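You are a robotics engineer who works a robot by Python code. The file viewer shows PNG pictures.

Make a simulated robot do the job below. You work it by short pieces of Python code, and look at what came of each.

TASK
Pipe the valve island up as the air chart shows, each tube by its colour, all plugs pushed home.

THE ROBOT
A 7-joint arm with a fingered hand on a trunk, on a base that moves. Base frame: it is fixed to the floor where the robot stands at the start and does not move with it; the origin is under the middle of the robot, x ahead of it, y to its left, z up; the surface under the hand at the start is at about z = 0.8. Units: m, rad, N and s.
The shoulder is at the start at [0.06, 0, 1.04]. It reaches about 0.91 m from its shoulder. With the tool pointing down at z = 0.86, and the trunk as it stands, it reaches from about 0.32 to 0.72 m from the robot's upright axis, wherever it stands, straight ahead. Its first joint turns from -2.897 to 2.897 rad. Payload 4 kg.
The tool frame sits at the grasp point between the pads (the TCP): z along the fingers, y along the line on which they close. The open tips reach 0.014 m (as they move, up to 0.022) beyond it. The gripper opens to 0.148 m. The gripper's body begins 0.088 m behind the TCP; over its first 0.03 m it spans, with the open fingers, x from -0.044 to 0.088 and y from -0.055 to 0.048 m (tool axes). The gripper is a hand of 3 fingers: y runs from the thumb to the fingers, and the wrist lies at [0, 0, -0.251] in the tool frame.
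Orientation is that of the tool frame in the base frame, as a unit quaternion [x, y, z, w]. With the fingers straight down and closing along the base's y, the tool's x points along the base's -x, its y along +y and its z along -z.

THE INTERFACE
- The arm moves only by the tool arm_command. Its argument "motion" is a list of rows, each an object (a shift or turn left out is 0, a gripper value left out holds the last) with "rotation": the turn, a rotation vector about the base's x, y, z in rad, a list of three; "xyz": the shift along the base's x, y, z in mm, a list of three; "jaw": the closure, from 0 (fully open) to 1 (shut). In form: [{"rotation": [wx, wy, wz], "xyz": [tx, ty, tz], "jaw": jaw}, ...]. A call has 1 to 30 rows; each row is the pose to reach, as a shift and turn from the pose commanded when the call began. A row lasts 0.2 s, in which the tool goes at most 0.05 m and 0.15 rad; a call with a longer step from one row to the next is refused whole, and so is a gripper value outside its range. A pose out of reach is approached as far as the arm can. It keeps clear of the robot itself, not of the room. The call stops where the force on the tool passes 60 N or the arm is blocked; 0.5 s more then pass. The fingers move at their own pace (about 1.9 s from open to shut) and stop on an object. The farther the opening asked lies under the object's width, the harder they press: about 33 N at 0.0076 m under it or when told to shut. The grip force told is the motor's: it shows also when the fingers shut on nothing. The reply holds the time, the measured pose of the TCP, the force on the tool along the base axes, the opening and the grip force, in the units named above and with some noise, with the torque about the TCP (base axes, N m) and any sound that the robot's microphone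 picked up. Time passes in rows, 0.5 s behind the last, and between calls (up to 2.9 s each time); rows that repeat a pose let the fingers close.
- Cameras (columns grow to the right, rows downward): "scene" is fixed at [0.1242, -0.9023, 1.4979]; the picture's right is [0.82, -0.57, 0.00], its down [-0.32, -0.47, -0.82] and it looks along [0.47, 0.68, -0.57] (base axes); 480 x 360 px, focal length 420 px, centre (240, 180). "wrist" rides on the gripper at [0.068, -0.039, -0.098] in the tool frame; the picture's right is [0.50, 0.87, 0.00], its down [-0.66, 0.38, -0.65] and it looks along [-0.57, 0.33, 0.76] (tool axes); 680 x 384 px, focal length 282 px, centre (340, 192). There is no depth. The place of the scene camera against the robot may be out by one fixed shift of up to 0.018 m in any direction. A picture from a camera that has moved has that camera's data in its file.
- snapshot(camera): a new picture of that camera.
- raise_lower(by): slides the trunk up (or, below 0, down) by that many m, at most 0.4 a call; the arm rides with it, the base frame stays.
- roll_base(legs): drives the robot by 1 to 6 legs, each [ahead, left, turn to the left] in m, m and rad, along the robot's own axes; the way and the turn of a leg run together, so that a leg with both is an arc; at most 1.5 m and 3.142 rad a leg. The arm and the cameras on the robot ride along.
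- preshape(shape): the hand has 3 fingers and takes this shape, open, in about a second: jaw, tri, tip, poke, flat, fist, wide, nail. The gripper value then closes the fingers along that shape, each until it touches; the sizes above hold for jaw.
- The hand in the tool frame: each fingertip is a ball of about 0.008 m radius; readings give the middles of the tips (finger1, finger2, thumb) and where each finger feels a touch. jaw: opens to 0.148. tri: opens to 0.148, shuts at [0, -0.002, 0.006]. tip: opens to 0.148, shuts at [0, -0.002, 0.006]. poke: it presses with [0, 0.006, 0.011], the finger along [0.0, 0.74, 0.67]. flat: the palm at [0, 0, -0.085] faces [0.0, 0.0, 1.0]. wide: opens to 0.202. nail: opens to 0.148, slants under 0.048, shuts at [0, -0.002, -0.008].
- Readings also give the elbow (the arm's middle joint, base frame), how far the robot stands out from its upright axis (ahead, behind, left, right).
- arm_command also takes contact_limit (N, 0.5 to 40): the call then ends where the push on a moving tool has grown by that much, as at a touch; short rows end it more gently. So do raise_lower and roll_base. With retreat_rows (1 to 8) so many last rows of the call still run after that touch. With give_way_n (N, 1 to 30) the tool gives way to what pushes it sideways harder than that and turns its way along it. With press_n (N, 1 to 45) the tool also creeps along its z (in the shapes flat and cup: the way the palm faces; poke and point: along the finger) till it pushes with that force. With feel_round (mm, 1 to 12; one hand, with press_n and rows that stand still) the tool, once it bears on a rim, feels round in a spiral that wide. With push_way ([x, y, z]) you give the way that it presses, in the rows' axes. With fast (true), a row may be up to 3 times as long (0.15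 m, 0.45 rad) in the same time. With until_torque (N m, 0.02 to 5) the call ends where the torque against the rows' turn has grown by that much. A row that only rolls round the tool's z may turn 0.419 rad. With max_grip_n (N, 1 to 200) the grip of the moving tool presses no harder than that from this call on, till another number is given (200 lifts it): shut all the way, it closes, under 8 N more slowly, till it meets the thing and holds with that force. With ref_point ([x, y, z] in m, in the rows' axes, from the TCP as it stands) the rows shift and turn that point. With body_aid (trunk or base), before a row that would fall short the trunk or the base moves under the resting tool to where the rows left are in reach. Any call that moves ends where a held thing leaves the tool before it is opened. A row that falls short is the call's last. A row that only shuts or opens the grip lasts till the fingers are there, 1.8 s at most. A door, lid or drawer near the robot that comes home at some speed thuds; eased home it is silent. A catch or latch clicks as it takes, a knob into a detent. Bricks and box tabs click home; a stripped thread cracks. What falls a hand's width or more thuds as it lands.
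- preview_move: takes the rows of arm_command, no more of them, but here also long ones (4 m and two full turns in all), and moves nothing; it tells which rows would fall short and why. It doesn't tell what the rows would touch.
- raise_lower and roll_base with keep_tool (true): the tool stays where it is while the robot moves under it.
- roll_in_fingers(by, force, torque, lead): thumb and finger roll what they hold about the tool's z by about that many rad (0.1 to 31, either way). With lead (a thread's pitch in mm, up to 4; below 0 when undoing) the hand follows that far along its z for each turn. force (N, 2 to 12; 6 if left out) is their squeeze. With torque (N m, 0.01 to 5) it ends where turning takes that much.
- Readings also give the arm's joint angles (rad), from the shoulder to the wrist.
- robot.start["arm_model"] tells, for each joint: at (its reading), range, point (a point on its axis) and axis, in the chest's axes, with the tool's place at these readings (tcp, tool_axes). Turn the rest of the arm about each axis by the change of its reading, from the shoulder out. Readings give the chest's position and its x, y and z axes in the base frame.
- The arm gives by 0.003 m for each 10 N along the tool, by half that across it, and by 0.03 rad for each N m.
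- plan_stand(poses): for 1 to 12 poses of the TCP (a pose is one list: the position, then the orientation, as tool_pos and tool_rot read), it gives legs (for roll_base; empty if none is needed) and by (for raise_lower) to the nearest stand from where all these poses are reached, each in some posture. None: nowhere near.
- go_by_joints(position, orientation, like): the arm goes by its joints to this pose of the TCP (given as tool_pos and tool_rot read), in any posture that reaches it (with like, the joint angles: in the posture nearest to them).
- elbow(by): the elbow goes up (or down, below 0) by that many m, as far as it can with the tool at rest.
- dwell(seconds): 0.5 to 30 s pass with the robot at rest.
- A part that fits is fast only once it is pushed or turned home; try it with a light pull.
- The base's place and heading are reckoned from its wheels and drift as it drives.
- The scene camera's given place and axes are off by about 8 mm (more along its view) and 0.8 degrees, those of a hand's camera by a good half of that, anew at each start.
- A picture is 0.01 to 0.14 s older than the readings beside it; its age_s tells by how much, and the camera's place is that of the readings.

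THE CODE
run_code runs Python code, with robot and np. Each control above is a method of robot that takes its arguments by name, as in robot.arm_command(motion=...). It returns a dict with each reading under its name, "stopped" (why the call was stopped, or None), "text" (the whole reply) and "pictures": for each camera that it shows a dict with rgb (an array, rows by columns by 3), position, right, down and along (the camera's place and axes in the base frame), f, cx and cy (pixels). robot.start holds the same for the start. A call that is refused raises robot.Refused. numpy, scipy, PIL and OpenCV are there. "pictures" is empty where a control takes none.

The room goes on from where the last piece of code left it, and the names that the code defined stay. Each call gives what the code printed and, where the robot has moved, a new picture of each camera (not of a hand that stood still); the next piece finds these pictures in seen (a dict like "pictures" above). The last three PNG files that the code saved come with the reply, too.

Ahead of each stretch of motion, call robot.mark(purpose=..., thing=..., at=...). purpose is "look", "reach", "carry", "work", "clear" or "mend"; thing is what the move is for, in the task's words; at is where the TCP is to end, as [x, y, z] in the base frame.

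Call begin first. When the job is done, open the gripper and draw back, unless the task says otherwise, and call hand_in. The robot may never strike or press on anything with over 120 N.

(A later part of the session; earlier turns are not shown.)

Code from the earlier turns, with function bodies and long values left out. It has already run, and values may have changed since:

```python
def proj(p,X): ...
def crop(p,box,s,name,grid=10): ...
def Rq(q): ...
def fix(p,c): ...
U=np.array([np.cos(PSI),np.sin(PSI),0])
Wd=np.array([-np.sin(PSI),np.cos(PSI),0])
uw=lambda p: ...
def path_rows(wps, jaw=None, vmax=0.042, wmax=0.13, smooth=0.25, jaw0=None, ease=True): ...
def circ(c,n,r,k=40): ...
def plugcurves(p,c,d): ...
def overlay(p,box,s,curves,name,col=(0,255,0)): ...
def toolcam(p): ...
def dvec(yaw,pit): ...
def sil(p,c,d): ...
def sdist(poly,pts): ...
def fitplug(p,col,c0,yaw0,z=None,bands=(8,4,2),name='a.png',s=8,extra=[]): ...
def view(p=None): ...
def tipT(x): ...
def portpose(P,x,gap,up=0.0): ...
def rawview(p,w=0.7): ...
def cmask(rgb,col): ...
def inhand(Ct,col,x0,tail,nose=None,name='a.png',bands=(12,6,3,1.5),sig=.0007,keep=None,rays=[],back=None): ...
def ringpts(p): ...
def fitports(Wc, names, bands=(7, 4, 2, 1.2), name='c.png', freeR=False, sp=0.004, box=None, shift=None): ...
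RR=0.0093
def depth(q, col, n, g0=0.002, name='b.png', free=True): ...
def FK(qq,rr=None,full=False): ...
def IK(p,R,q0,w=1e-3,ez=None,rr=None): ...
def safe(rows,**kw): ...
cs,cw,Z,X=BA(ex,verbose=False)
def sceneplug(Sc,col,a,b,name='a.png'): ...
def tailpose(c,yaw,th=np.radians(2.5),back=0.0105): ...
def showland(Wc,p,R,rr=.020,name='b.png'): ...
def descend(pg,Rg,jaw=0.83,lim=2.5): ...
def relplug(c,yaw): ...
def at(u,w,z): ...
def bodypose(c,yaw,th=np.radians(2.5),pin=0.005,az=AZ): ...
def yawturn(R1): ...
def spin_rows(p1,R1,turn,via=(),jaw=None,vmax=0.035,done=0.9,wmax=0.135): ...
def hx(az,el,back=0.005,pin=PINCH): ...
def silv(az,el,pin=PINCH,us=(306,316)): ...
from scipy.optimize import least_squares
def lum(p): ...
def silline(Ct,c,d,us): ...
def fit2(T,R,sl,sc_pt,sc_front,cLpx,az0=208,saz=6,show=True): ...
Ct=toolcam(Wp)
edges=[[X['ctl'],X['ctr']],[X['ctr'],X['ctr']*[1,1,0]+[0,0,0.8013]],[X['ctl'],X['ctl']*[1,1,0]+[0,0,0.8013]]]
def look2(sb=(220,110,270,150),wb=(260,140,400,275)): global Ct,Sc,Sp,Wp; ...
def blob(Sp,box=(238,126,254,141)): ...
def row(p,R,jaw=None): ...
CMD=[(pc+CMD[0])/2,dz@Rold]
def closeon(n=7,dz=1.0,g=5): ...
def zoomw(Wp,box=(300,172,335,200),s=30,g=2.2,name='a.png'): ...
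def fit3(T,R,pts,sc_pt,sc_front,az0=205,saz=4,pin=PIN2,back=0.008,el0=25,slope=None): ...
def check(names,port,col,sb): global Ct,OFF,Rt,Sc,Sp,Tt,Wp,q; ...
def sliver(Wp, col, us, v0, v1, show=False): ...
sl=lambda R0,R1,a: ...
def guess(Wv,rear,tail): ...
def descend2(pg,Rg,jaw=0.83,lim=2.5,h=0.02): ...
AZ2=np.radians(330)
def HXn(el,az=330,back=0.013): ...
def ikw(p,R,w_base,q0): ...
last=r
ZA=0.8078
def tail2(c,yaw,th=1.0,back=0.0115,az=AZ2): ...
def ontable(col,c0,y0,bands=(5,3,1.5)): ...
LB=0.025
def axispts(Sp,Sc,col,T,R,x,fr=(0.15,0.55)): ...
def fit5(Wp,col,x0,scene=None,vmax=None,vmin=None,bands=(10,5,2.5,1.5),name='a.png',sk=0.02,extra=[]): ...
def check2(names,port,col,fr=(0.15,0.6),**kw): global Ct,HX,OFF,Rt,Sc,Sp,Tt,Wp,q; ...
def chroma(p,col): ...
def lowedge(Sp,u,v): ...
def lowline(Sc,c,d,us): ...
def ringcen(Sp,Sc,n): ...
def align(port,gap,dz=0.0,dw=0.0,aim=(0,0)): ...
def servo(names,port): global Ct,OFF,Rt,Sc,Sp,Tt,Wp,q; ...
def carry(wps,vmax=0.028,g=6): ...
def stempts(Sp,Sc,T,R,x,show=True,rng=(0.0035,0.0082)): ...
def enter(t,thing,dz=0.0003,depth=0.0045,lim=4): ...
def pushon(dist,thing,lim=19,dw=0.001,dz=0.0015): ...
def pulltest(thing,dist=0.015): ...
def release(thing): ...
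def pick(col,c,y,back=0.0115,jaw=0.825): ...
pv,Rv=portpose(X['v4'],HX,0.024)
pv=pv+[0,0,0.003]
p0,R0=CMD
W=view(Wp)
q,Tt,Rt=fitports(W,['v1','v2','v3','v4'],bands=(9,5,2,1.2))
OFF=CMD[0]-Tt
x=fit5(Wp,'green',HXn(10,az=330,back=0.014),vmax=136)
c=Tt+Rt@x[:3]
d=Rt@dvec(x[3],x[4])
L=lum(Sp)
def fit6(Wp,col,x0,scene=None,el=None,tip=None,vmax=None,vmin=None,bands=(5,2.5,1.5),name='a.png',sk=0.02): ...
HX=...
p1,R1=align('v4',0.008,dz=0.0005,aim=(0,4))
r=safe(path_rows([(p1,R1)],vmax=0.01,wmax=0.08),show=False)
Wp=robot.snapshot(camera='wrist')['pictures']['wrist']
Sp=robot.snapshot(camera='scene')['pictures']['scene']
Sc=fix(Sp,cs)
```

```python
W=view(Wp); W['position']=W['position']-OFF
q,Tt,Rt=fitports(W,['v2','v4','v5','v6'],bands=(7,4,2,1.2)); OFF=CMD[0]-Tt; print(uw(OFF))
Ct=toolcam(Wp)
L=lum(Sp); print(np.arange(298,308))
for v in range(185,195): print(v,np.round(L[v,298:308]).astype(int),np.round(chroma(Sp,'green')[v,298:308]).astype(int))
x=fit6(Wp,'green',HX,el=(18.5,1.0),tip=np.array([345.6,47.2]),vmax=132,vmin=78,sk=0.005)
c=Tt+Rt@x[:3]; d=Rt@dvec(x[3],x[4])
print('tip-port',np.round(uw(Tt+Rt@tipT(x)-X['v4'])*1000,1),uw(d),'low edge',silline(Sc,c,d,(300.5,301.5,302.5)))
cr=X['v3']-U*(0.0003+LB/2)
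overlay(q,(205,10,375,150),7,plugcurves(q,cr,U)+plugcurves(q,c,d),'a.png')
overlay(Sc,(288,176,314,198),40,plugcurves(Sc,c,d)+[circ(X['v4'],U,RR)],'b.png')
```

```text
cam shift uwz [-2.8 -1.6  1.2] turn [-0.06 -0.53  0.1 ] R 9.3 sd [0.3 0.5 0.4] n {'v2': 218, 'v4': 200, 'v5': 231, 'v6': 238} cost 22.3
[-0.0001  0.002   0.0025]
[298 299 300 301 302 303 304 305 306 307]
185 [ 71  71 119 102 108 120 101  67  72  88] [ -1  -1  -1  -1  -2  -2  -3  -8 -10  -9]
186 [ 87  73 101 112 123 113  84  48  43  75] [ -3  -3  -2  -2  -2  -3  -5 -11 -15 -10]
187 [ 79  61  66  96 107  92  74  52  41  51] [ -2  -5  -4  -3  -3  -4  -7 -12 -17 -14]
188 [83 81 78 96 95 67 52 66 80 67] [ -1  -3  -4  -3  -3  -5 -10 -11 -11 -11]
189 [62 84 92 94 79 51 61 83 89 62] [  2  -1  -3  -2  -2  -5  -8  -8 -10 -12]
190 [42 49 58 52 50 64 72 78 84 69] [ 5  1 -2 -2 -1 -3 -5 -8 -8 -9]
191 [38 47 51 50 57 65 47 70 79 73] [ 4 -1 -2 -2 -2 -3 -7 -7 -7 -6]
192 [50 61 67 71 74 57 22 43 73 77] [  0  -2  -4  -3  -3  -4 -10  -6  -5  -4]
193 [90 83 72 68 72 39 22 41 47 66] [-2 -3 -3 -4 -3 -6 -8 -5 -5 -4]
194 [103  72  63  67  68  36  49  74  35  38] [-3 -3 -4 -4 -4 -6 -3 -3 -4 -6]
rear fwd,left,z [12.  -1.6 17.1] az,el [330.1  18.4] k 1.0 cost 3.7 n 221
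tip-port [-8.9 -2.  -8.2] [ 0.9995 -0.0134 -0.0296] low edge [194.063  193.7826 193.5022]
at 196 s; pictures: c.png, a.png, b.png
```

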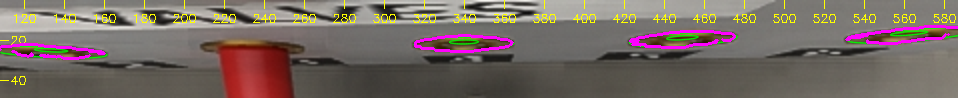

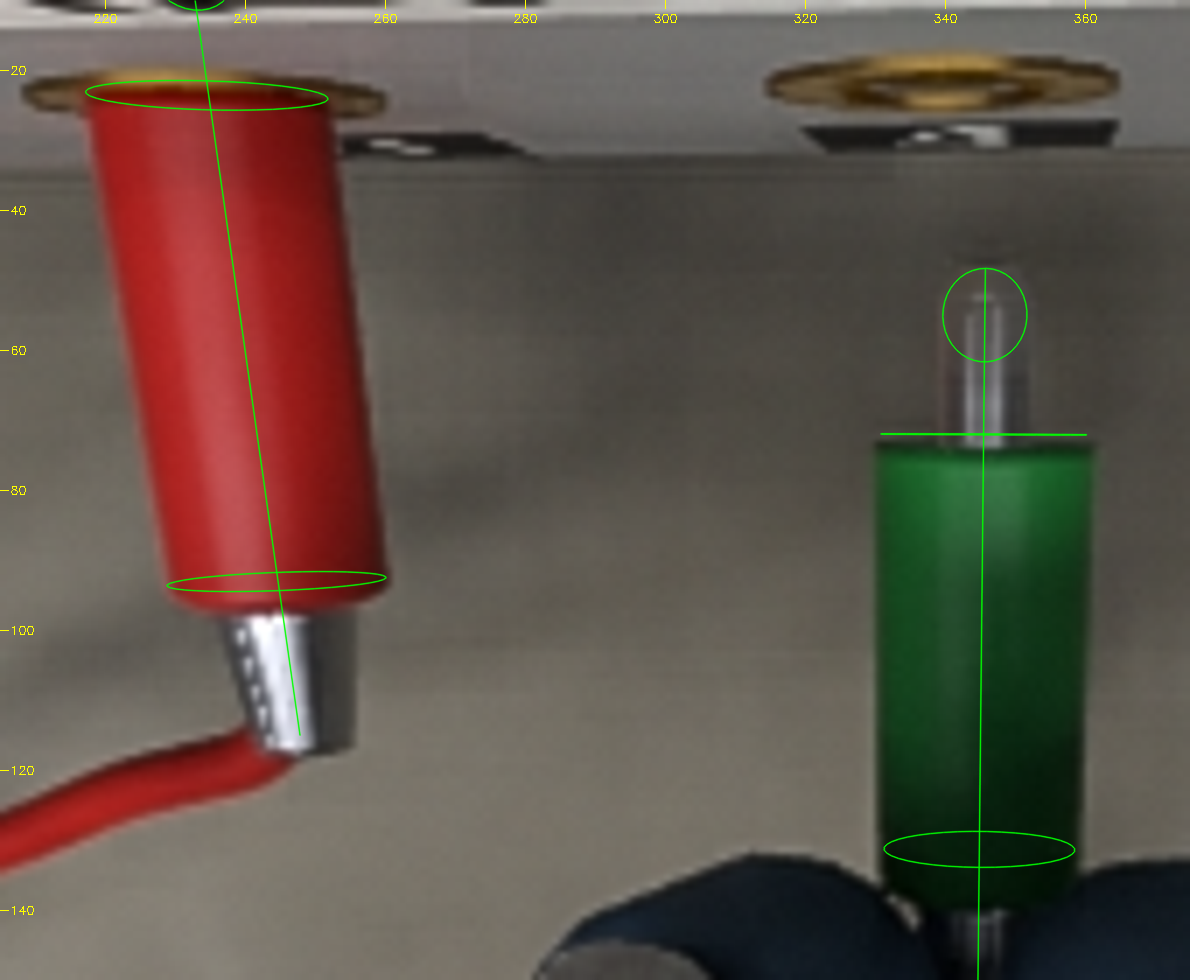

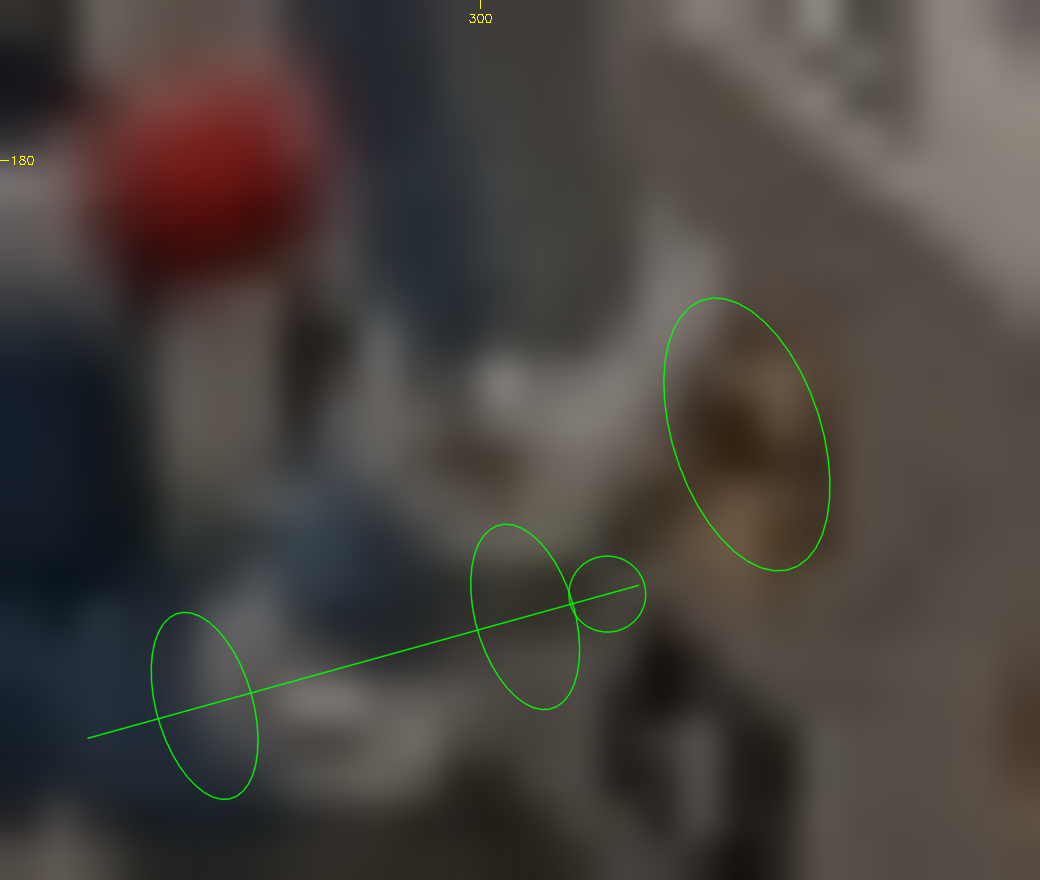

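```python
HX=fit6(Wp,'green',HX,scene=np.array([[300.5,189.8],[301.5,189.6],[304.3,188.7]])-[0,0.1],el=(18.5,1.5),tip=np.array([345.6,47.2]),vmax=132,vmin=78,sk=0.04)
t=uw(Tt+Rt@tipT(HX)-X['v4']); print(np.round(t*1000,1),uw(Rt@dvec(HX[3],HX[4])))
p0,R0=CMD
p1=p0+U*(-t[0]-0.003)-Wd*t[1]+[0,0,-t[2]+0.0005]
robot.mark(purpose='work',thing='push green plug into valve 4',at=[float(v) for v in p1+U*0.007])
r=safe(path_rows([(p1,R0)],vmax=0.003,ease=False),show=False)
t=servo(['v2','v4','v5','v6'],'v4')
crop(Wp,(285,10,395,165),7,'b.png')
L=lum(Sp); print(np.arange(299,309))
for v in range(184,194): print(v,np.round(L[v,299:309]).astype(int))
```

```text
rear fwd,left,z [14.5 -1.4 11.3] az,el [330.  18.] k 0.953 cost 4.5 n 221
[-8.1 -2.2 -1.7] [ 0.9996 -0.0135 -0.023 ]
cam shift uwz [-1.   0.6  1.2] turn [-0.09 -0.56  0.06] R 9.3 sd [0.3 0.6 0.7] n {'v2': 208, 'v4': 184, 'v5': 183, 'v6': 238} cost 23.3
tip-port uwz mm [-2.7  0.7  1.3] dir [ 1.    -0.014 -0.022] OFF [-0.3  1.2  1.8]
[299 300 301 302 303 304 305 306 307 308]
184 [ 85  72  82  96 114 111  80  55  62  65]
185 [80 65 66 81 92 88 58 61 84 67]
186 [77 79 79 85 85 68 37 36 66 57]
187 [48 58 75 81 79 49 39 37 42 45]
188 [39 40 53 65 63 62 61 71 52 47]
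189 [37 45 57 61 55 70 78 87 54 47]
190 [47 53 66 70 62 68 73 80 67 69]
191 [79 67 71 72 62 45 68 76 70 73]
192 [85 69 69 71 54 22 41 68 73 71]
193 [73 66 66 70 38 20 39 44 63 71]
at 197 s; pictures: scene, wrist, a.png, c.png, b.png
```

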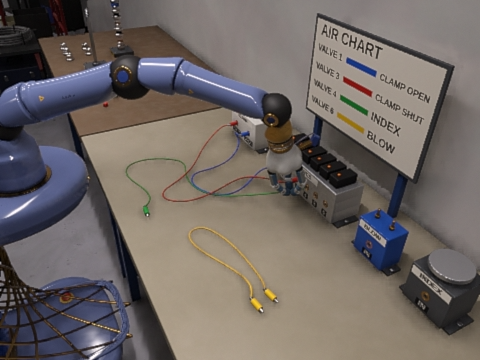

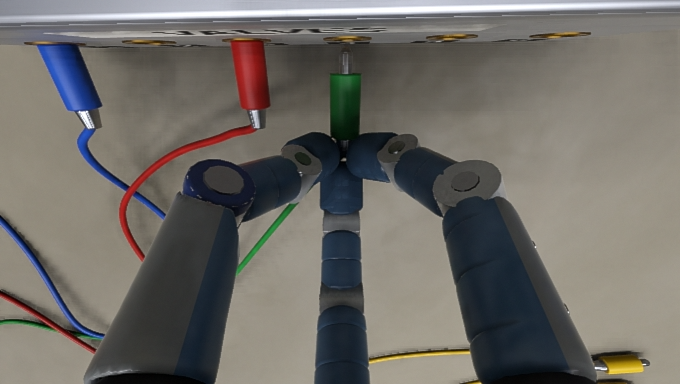

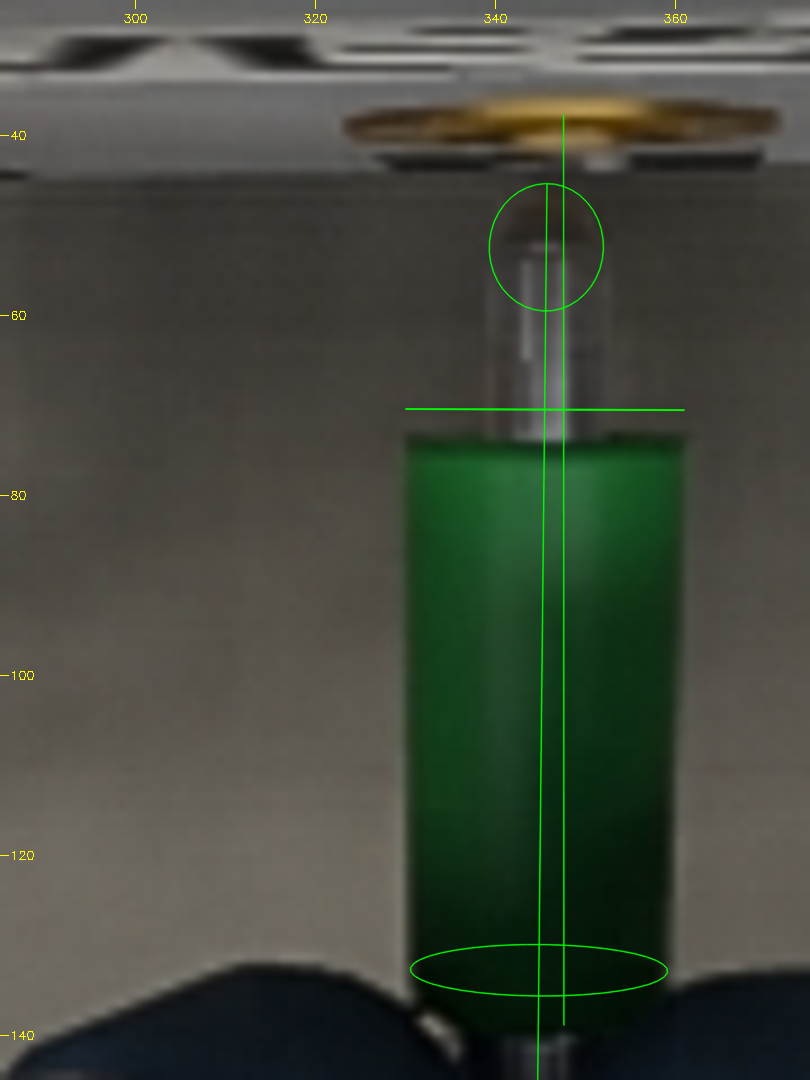

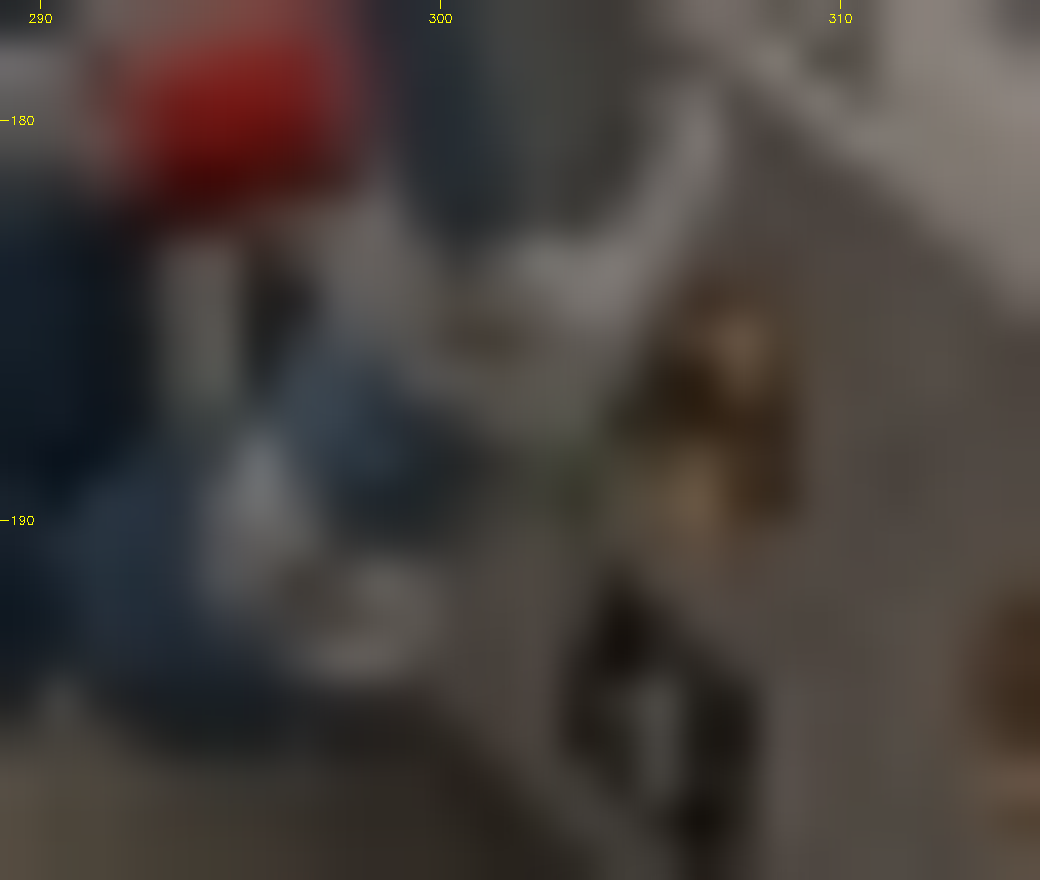

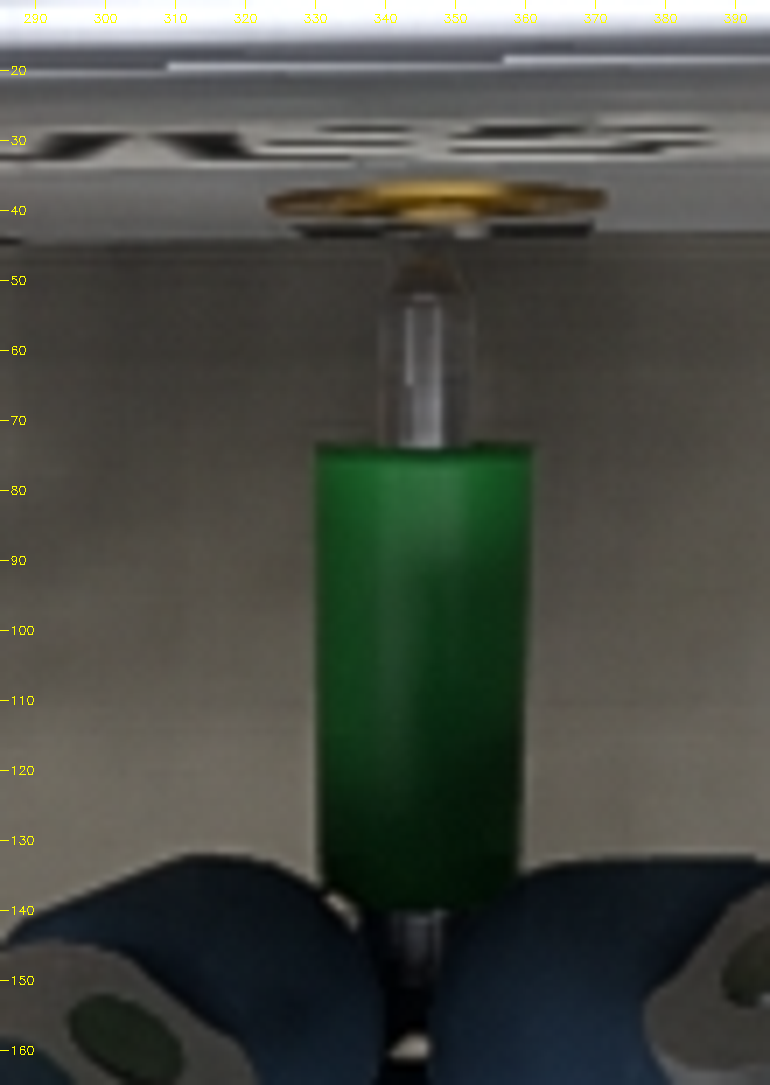

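```python
t=servo(['v3','v4','v5'] if 'names' not in globals() else ['v4','v5','v6'],'v4')
```

```text
cam shift uwz [-0.8 -0.  -0.2] turn [-0.06 -0.4   0.09] R 9.3 sd [0.4 0.6 1. ] n {'v3': 113, 'v4': 189, 'v5': 183} cost 16.8
tip-port uwz mm [-2.7  0.8  0.6] dir [ 1.    -0.014 -0.025] OFF [-0.4  1.2  2.3]
at 197 s; pictures: a.png, b.png, c.png
```

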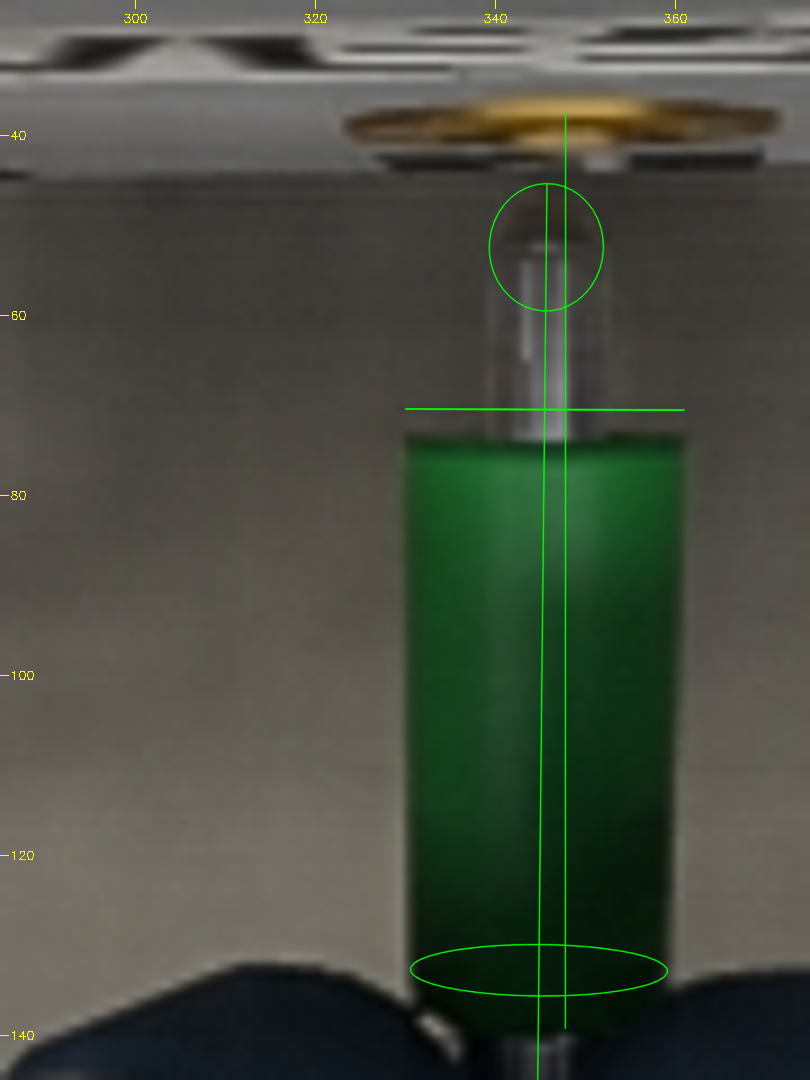

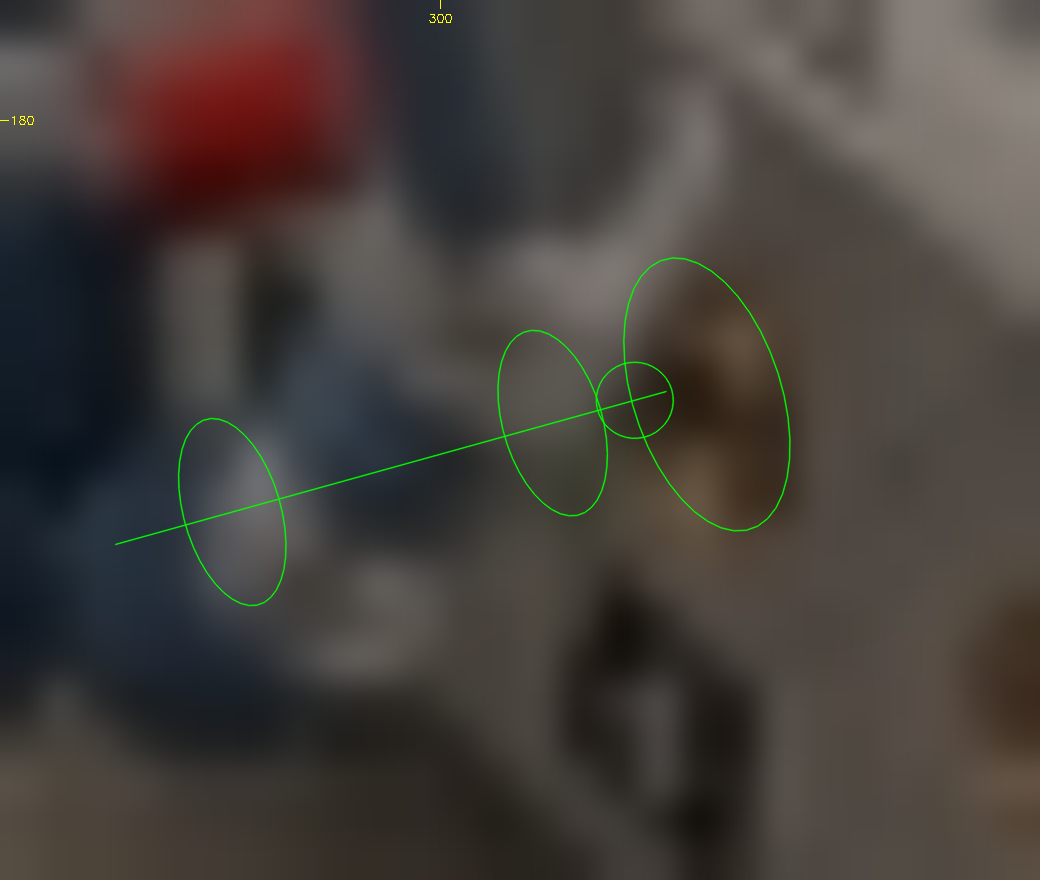

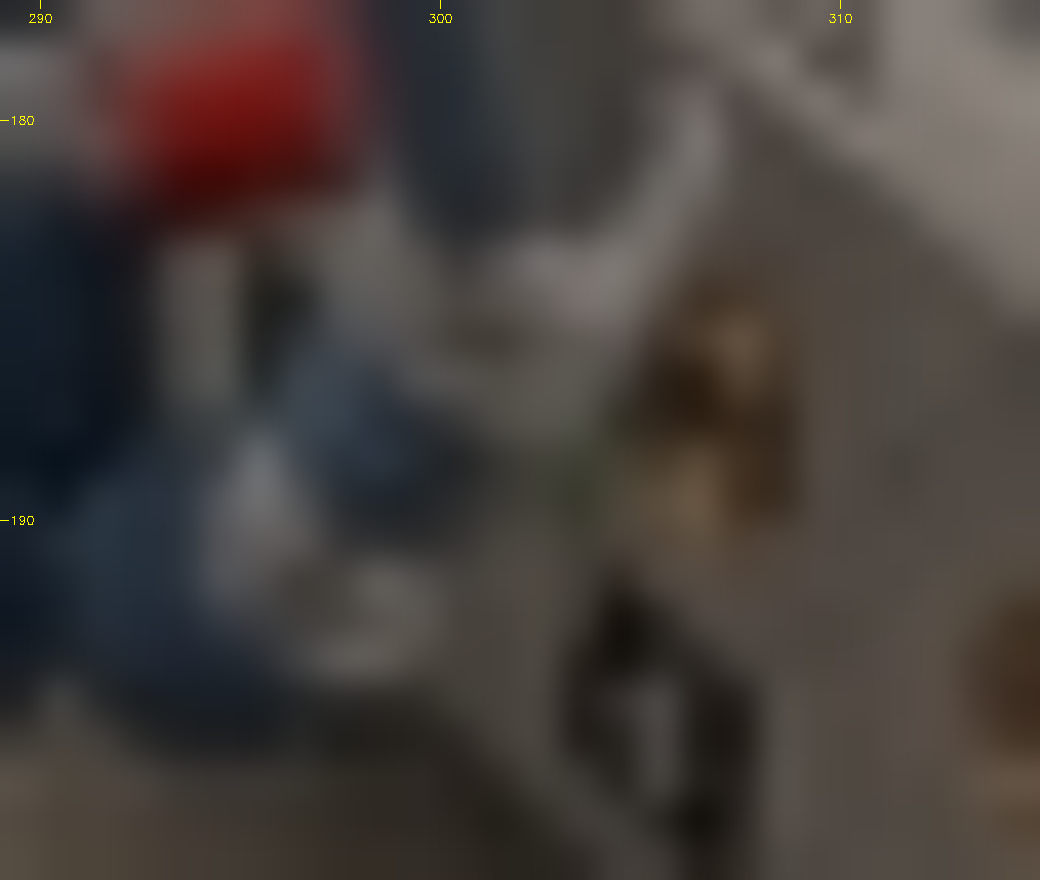

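```python
print(np.round(HX[:3]*1000,1),np.degrees(HX[3:]))
for el in (None,(18,1.5),(20,1.5),(22,1.5)):
    x=fit6(Wp,'green',HX,el=el,vmax=132,sk=0.006)
    print('   tip-port',np.round(uw(Tt+Rt@tipT(x)-X['v4'])*1000,1))
x=fit6(Wp,'green',HX,el=(18.5,1.5),vmax=132,sk=0.006)
crop(Wp,(320,30,375,90),18,'b.png')
```

```text
[ 23.5 -11.9  15.2] [330.0388  17.9859]
rear fwd,left,z [11.  -1.6 17.2] az,el [330.1  18.5] k 1.002 cost 4.1 n 272
   tip-port [-4.4  1.  -6.3]
rear fwd,left,z [11.3 -1.6 16.3] az,el [330.   18.3] k 1.0 cost 3.7 n 268
   tip-port [-4.3  1.  -5.3]
rear fwd,left,z [11.4 -1.6 16.1] az,el [330.   19.2] k 1.0 cost 4.0 n 268
   tip-port [-4.4  1.  -5.6]
rear fwd,left,z [11.4 -1.5 15.5] az,el [330.   21.1] k 1.0 cost 4.7 n 268
   tip-port [-4.5  1.1 -6.1]
rear fwd,left,z [11.2 -1.5 16.6] az,el [330.   18.5] k 1.0 cost 3.8 n 269
at 197 s; pictures: a.png, b.png
```

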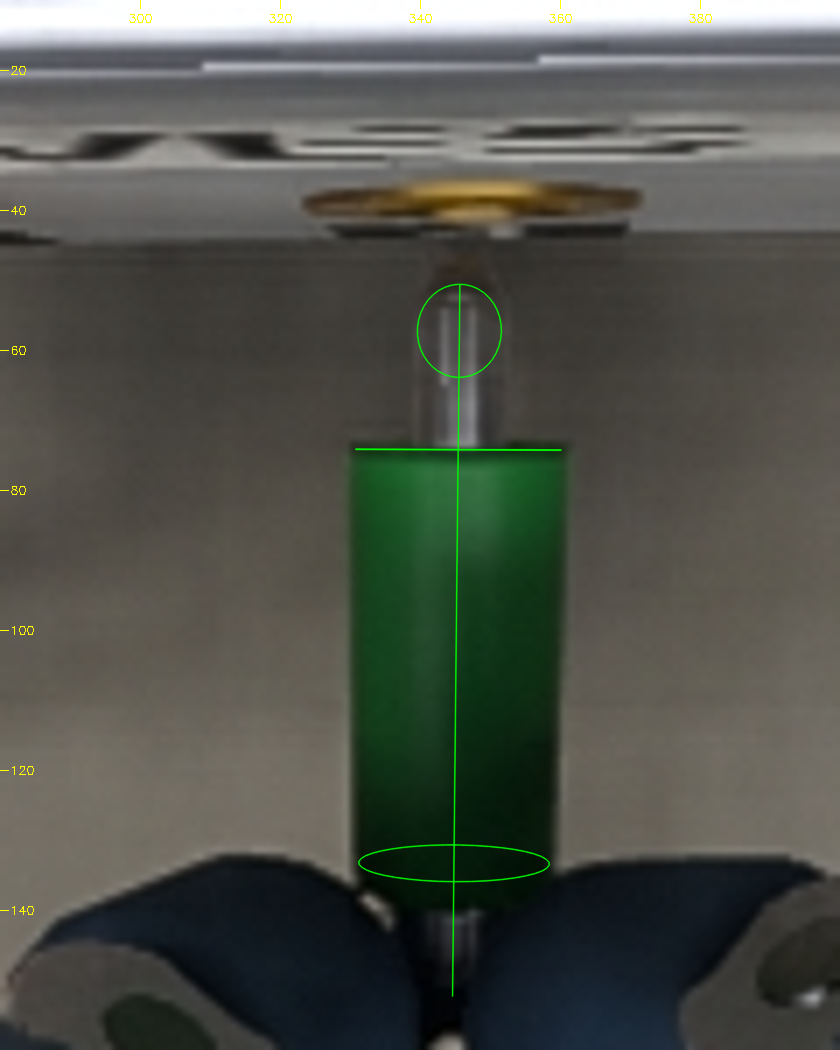

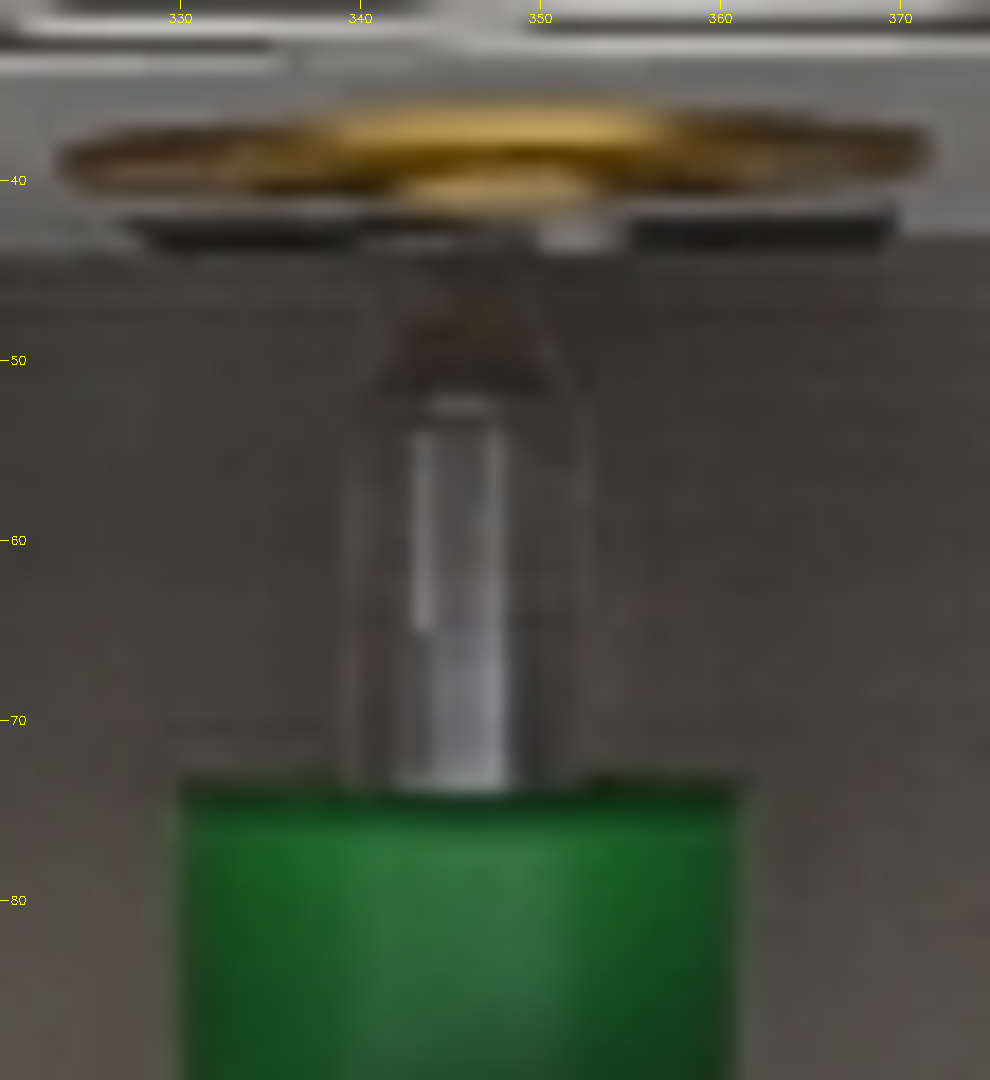

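```python
t=np.array([-0.003,0.0008,0.0009])
r=enter(t,'push green plug into valve 4',dz=0.0004)
Wp=robot.snapshot(camera='wrist')['pictures']['wrist']; Sp=robot.snapshot(camera='scene')['pictures']['scene']
crop(Wp,(285,25,395,205),6,'b.png'); crop(Sp,(289,177,315,199),30,'c.png')
print(np.round(uw(np.array(r['ft_force'])),1))
```

```text
time: 198.0
tool_pos: [0.7425, -0.2695, 0.8593]
tool_rot: [0.933, -0.331, 0.133, -0.052]
ft_force: [-1.6, 1.3, -0.5]
ft_torque: [0.04, 0.01, 0.01]
width: 0.0001
gripper_force: 4.3
fingertips: [[0.008, 0.0066, 0.0062], [-0.0052, 0.0033, 0.0069], [0.0006, -0.009, 0.0058]]
touch: [[0.0054, 0.003, 0.0083], -, -]
joint angles: [0.429, 1.196, -0.457, 0.634, 0.665, 1.192, 1.356]
joints allow a turn about the tool's z of: [1.745, -4.538]
trunk travel left (down, up): [-0.474, 0.116]
err mm [-0.6  0.8 -1.5] deg [ 0.   -0.02 -0.23]
[-1.8  1.1 -0.5]
at 198 s; pictures: scene, wrist, b.png, c.png
```

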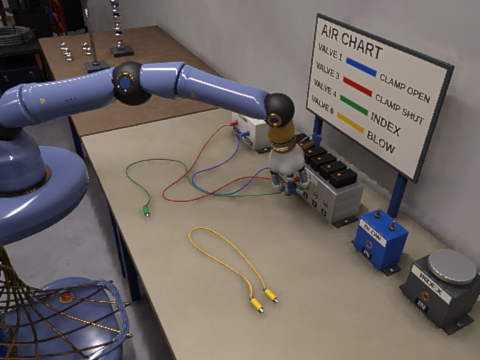

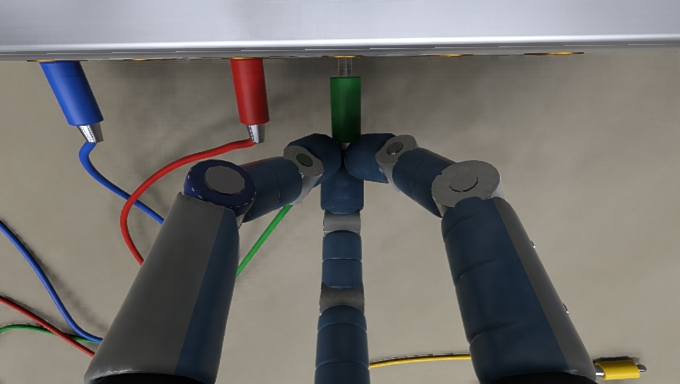

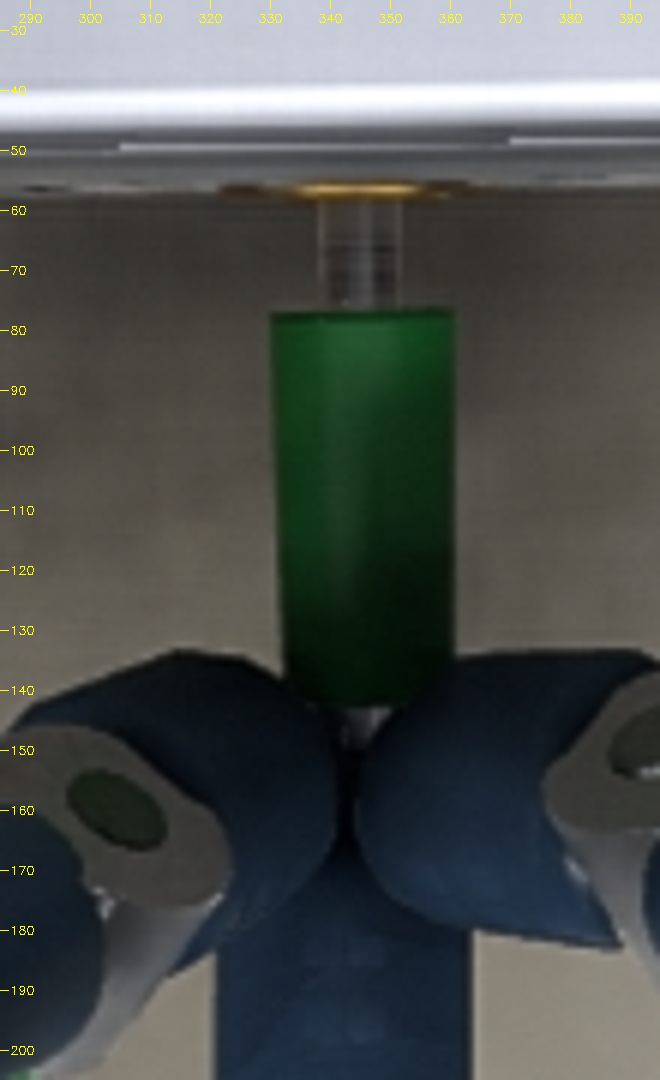

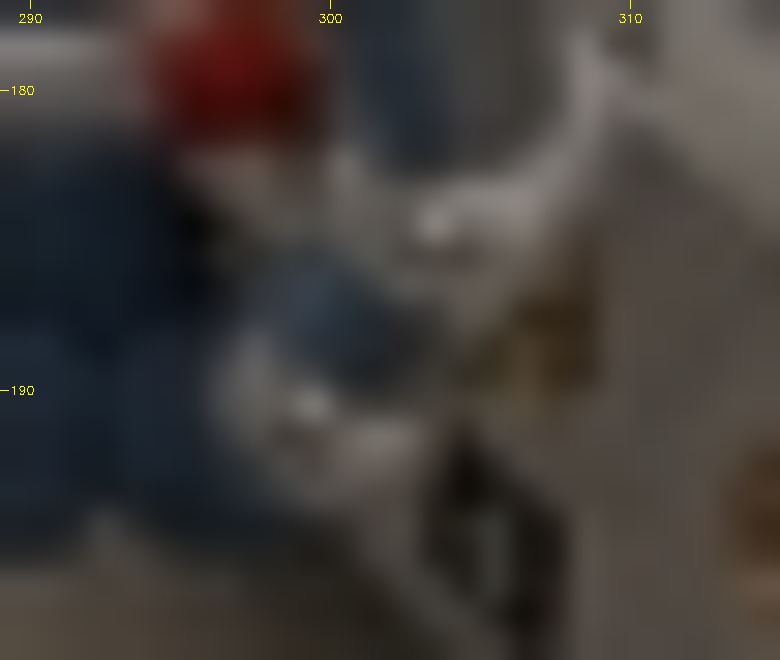

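```python
r=pushon(0.018,'push green plug home in valve 4')
print(r.get('touch'))
```

```text
200.1 stopped in row 7: the force on the tool changed by as much as was asked; the commanded pose now lies on the row's line, as far along as the tool got | heard None | F uwz [-9.   1.3 -0.7] grip 5.0
[[0.0047, 0.0042, 0.0124], [-0.0016, 0.0022, 0.0108], [0.003, -0.0027, 0.0087]]
at 200 s; pictures: scene, wrist, b.png
```

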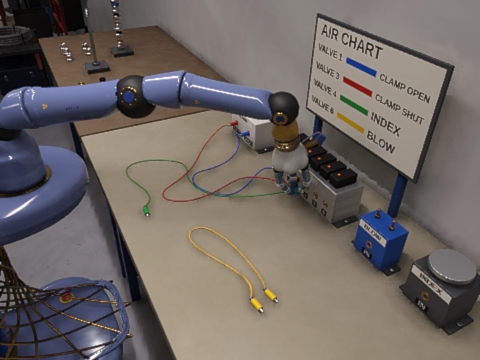

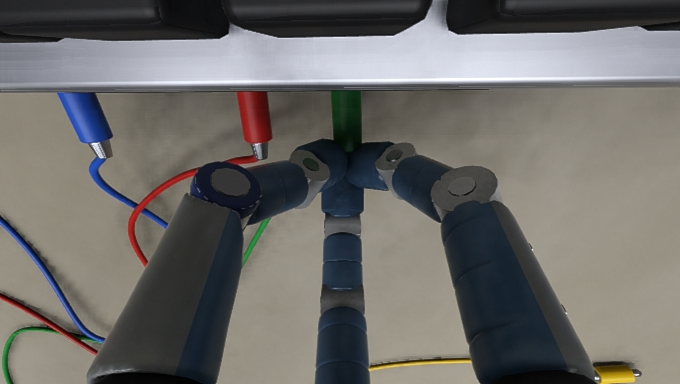

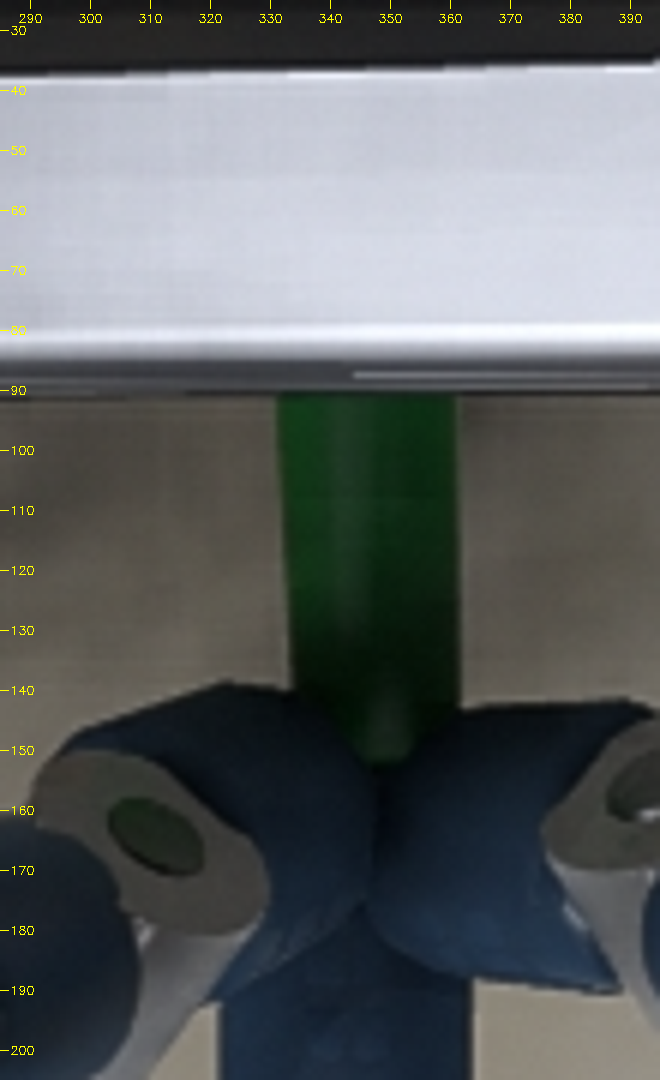

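```python
r=pushon(0.009,'push green plug home in valve 4',lim=14,dw=0.0018,dz=-0.0003)
print(r.get('touch'))
```

```text
201.4 None | heard snap | F uwz [-15.2   2.1  -0.8] grip 6.4
[[0.0052, 0.0045, 0.0122], [-0.0034, 0.0042, 0.0106], [0.0041, -0.0032, 0.0087]]
at 201 s; pictures: scene, wrist, b.png
```

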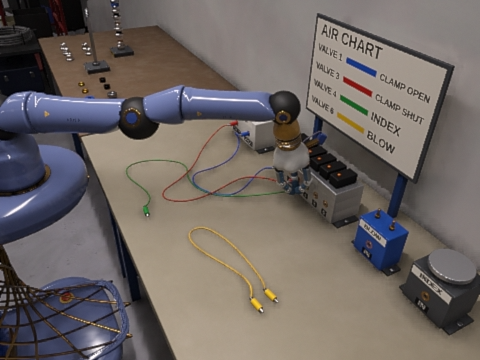

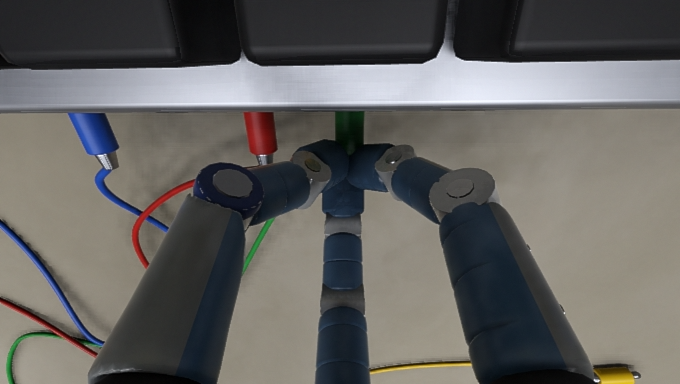

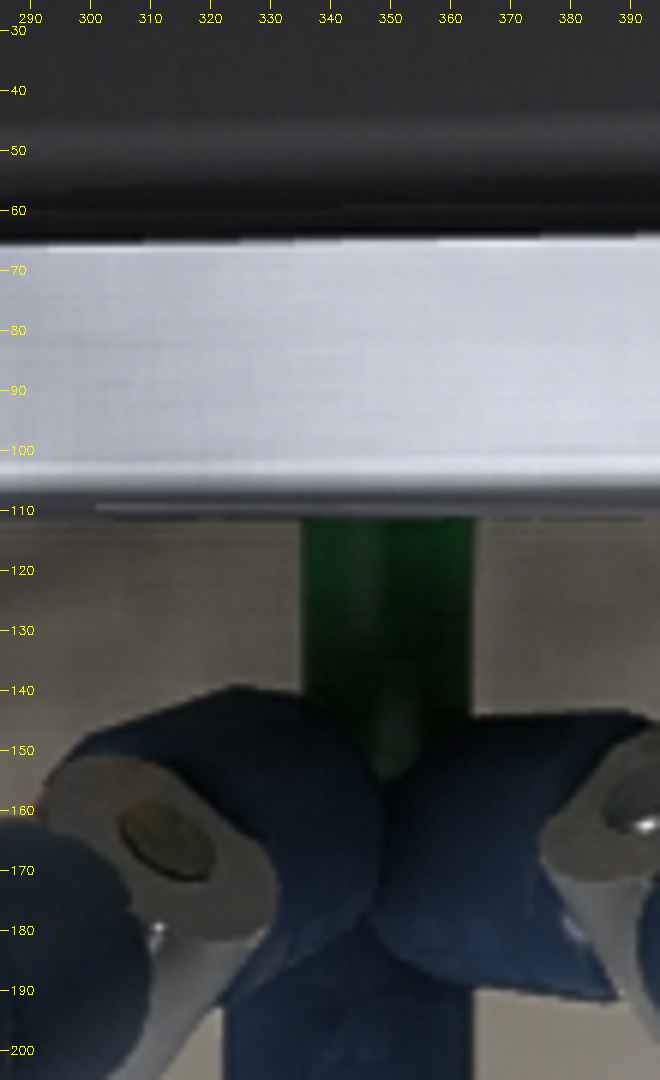

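```python
r=pulltest('green plug in valve 4',dist=0.016)
print(r.get('touch'))
print(np.round(uw(np.array([0.4726,-0.4793,0])),4),np.round(uw(np.array([0.5112,-0.4785,0])),4),last['robot x, y, heading'],last['joint angles'])
```

```text
203.2 None | heard None | F uwz [1.7 0.1 0.1] grip 3.1
[[0.0056, 0.0019, 0.0116], None, None]
[ 0.5326 -0.4117  0.    ] [ 0.5707 -0.4057  0.    ] [0.1141, 0.15, -0.13] [0.424, 1.227, -0.503, 0.586, 0.71, 1.216, 1.363]
at 203 s; pictures: scene, wrist, b.png
```

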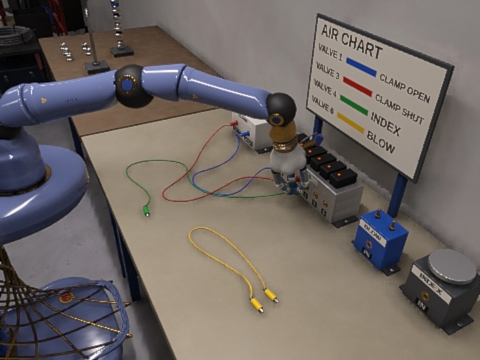

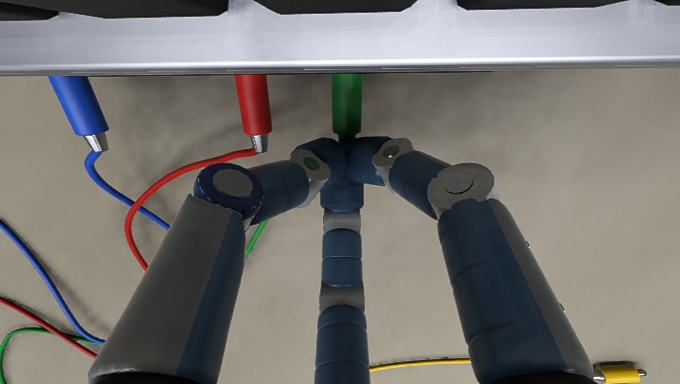

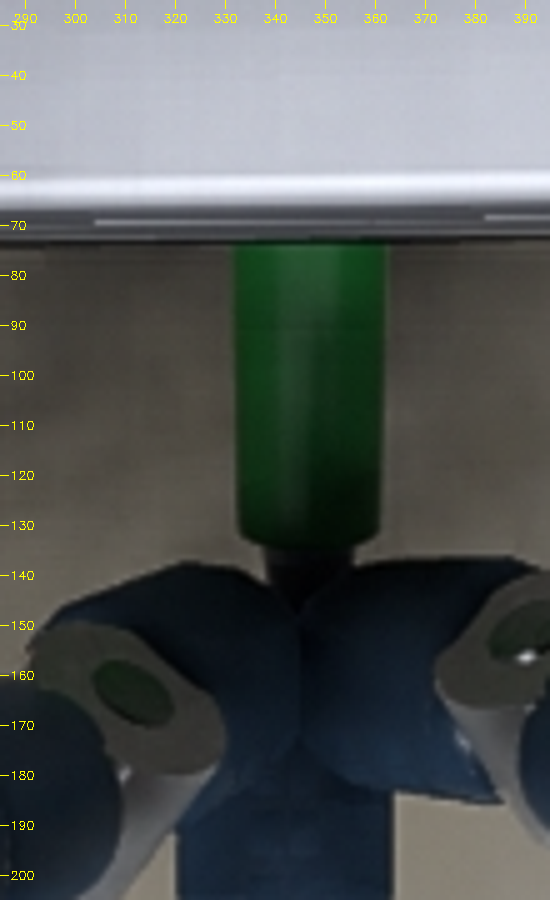

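```python
r=release('green plug in valve 4')
print(r['stopped'],r['ft_force'],r['joint angles'])
yB=np.array([0.5112,-0.4785,ZA]); yA=np.array([0.4726,-0.4793,ZA]); yy=np.radians(-87)
q0=np.array(r['joint angles'])
for wb in (-0.10,-0.14,-0.18):
    print('wb',wb)
    for n,(p,R) in dict(yB=tail2(yB,yy),v6=portpose(X['v6'],HXn(20),-0.012),yA=tail2(yA,yy),blow=portpose(X['blow'],HXn(20),-0.012)).items():
        o=ikw(p,R,wb,q0); print('  ',n,o if not isinstance(o,np.ndarray) else np.round(o,2))
```

```text
None [-0.6, 0.1, -0.5] [0.421, 1.182, -0.504, 0.618, 0.703, 1.232, 1.356]
wb -0.1
   yB (array([-0.0228,  0.9361, -0.9215,  1.6773,  0.8696,  0.9746,  2.2653]), np.float64(1.157076869059358e-06))
   v6 (array([-0.0178,  0.8857, -0.495 ,  1.3348,  0.7089,  0.7466,  1.3771]), np.float64(1.2411904124594436e-06))
   yA (array([-0.017 ,  0.8892, -0.9428,  1.7976,  0.8865,  0.9269,  2.1606]), np.float64(1.2162202207916156e-06))
   blow (array([ 0.3239,  1.0901, -0.4849,  0.9082,  0.7292,  0.9812,  1.2485]), np.float64(8.220610176972385e-07))
wb -0.14
   yB (array([-0.134 ,  0.9016, -0.9412,  1.7711,  0.8835,  0.9398,  2.297 ]), np.float64(1.2697160902233645e-06))
   v6 (array([-0.104 ,  0.8619, -0.5059,  1.3872,  0.6997,  0.7123,  1.4381]), np.float64(1.280613972472085e-06))
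   yA (array([-0.132 ,  0.8528, -0.9645,  1.8935,  0.9013,  0.8902,  2.1929]), np.float64(1.334506552880053e-06))
   blow (array([ 0.2352,  1.0174, -0.4839,  1.0611,  0.7279,  0.9043,  1.2571]), np.float64(1.006868976475247e-06))
wb -0.18
   yB (array([-0.2461,  0.8726, -0.9596,  1.8502,  0.896 ,  0.9106,  2.3405]), np.float64(1.3805024859102317e-06))
   v6 (array([-0.192 ,  0.8477, -0.5215,  1.423 ,  0.6903,  0.6874,  1.5069]), np.float64(1.3135123167559058e-06))
   yA (array([-0.2497,  0.8216, -0.9854,  1.9756,  0.915 ,  0.8589,  2.2376]), np.float64(1.4545505352929479e-06))
   blow (array([ 0.1505,  0.9611, -0.4846,  1.1777,  0.7237,  0.8411,  1.2835]), np.float64(1.118237576576363e-06))
at 204 s; pictures: scene, wrist
```

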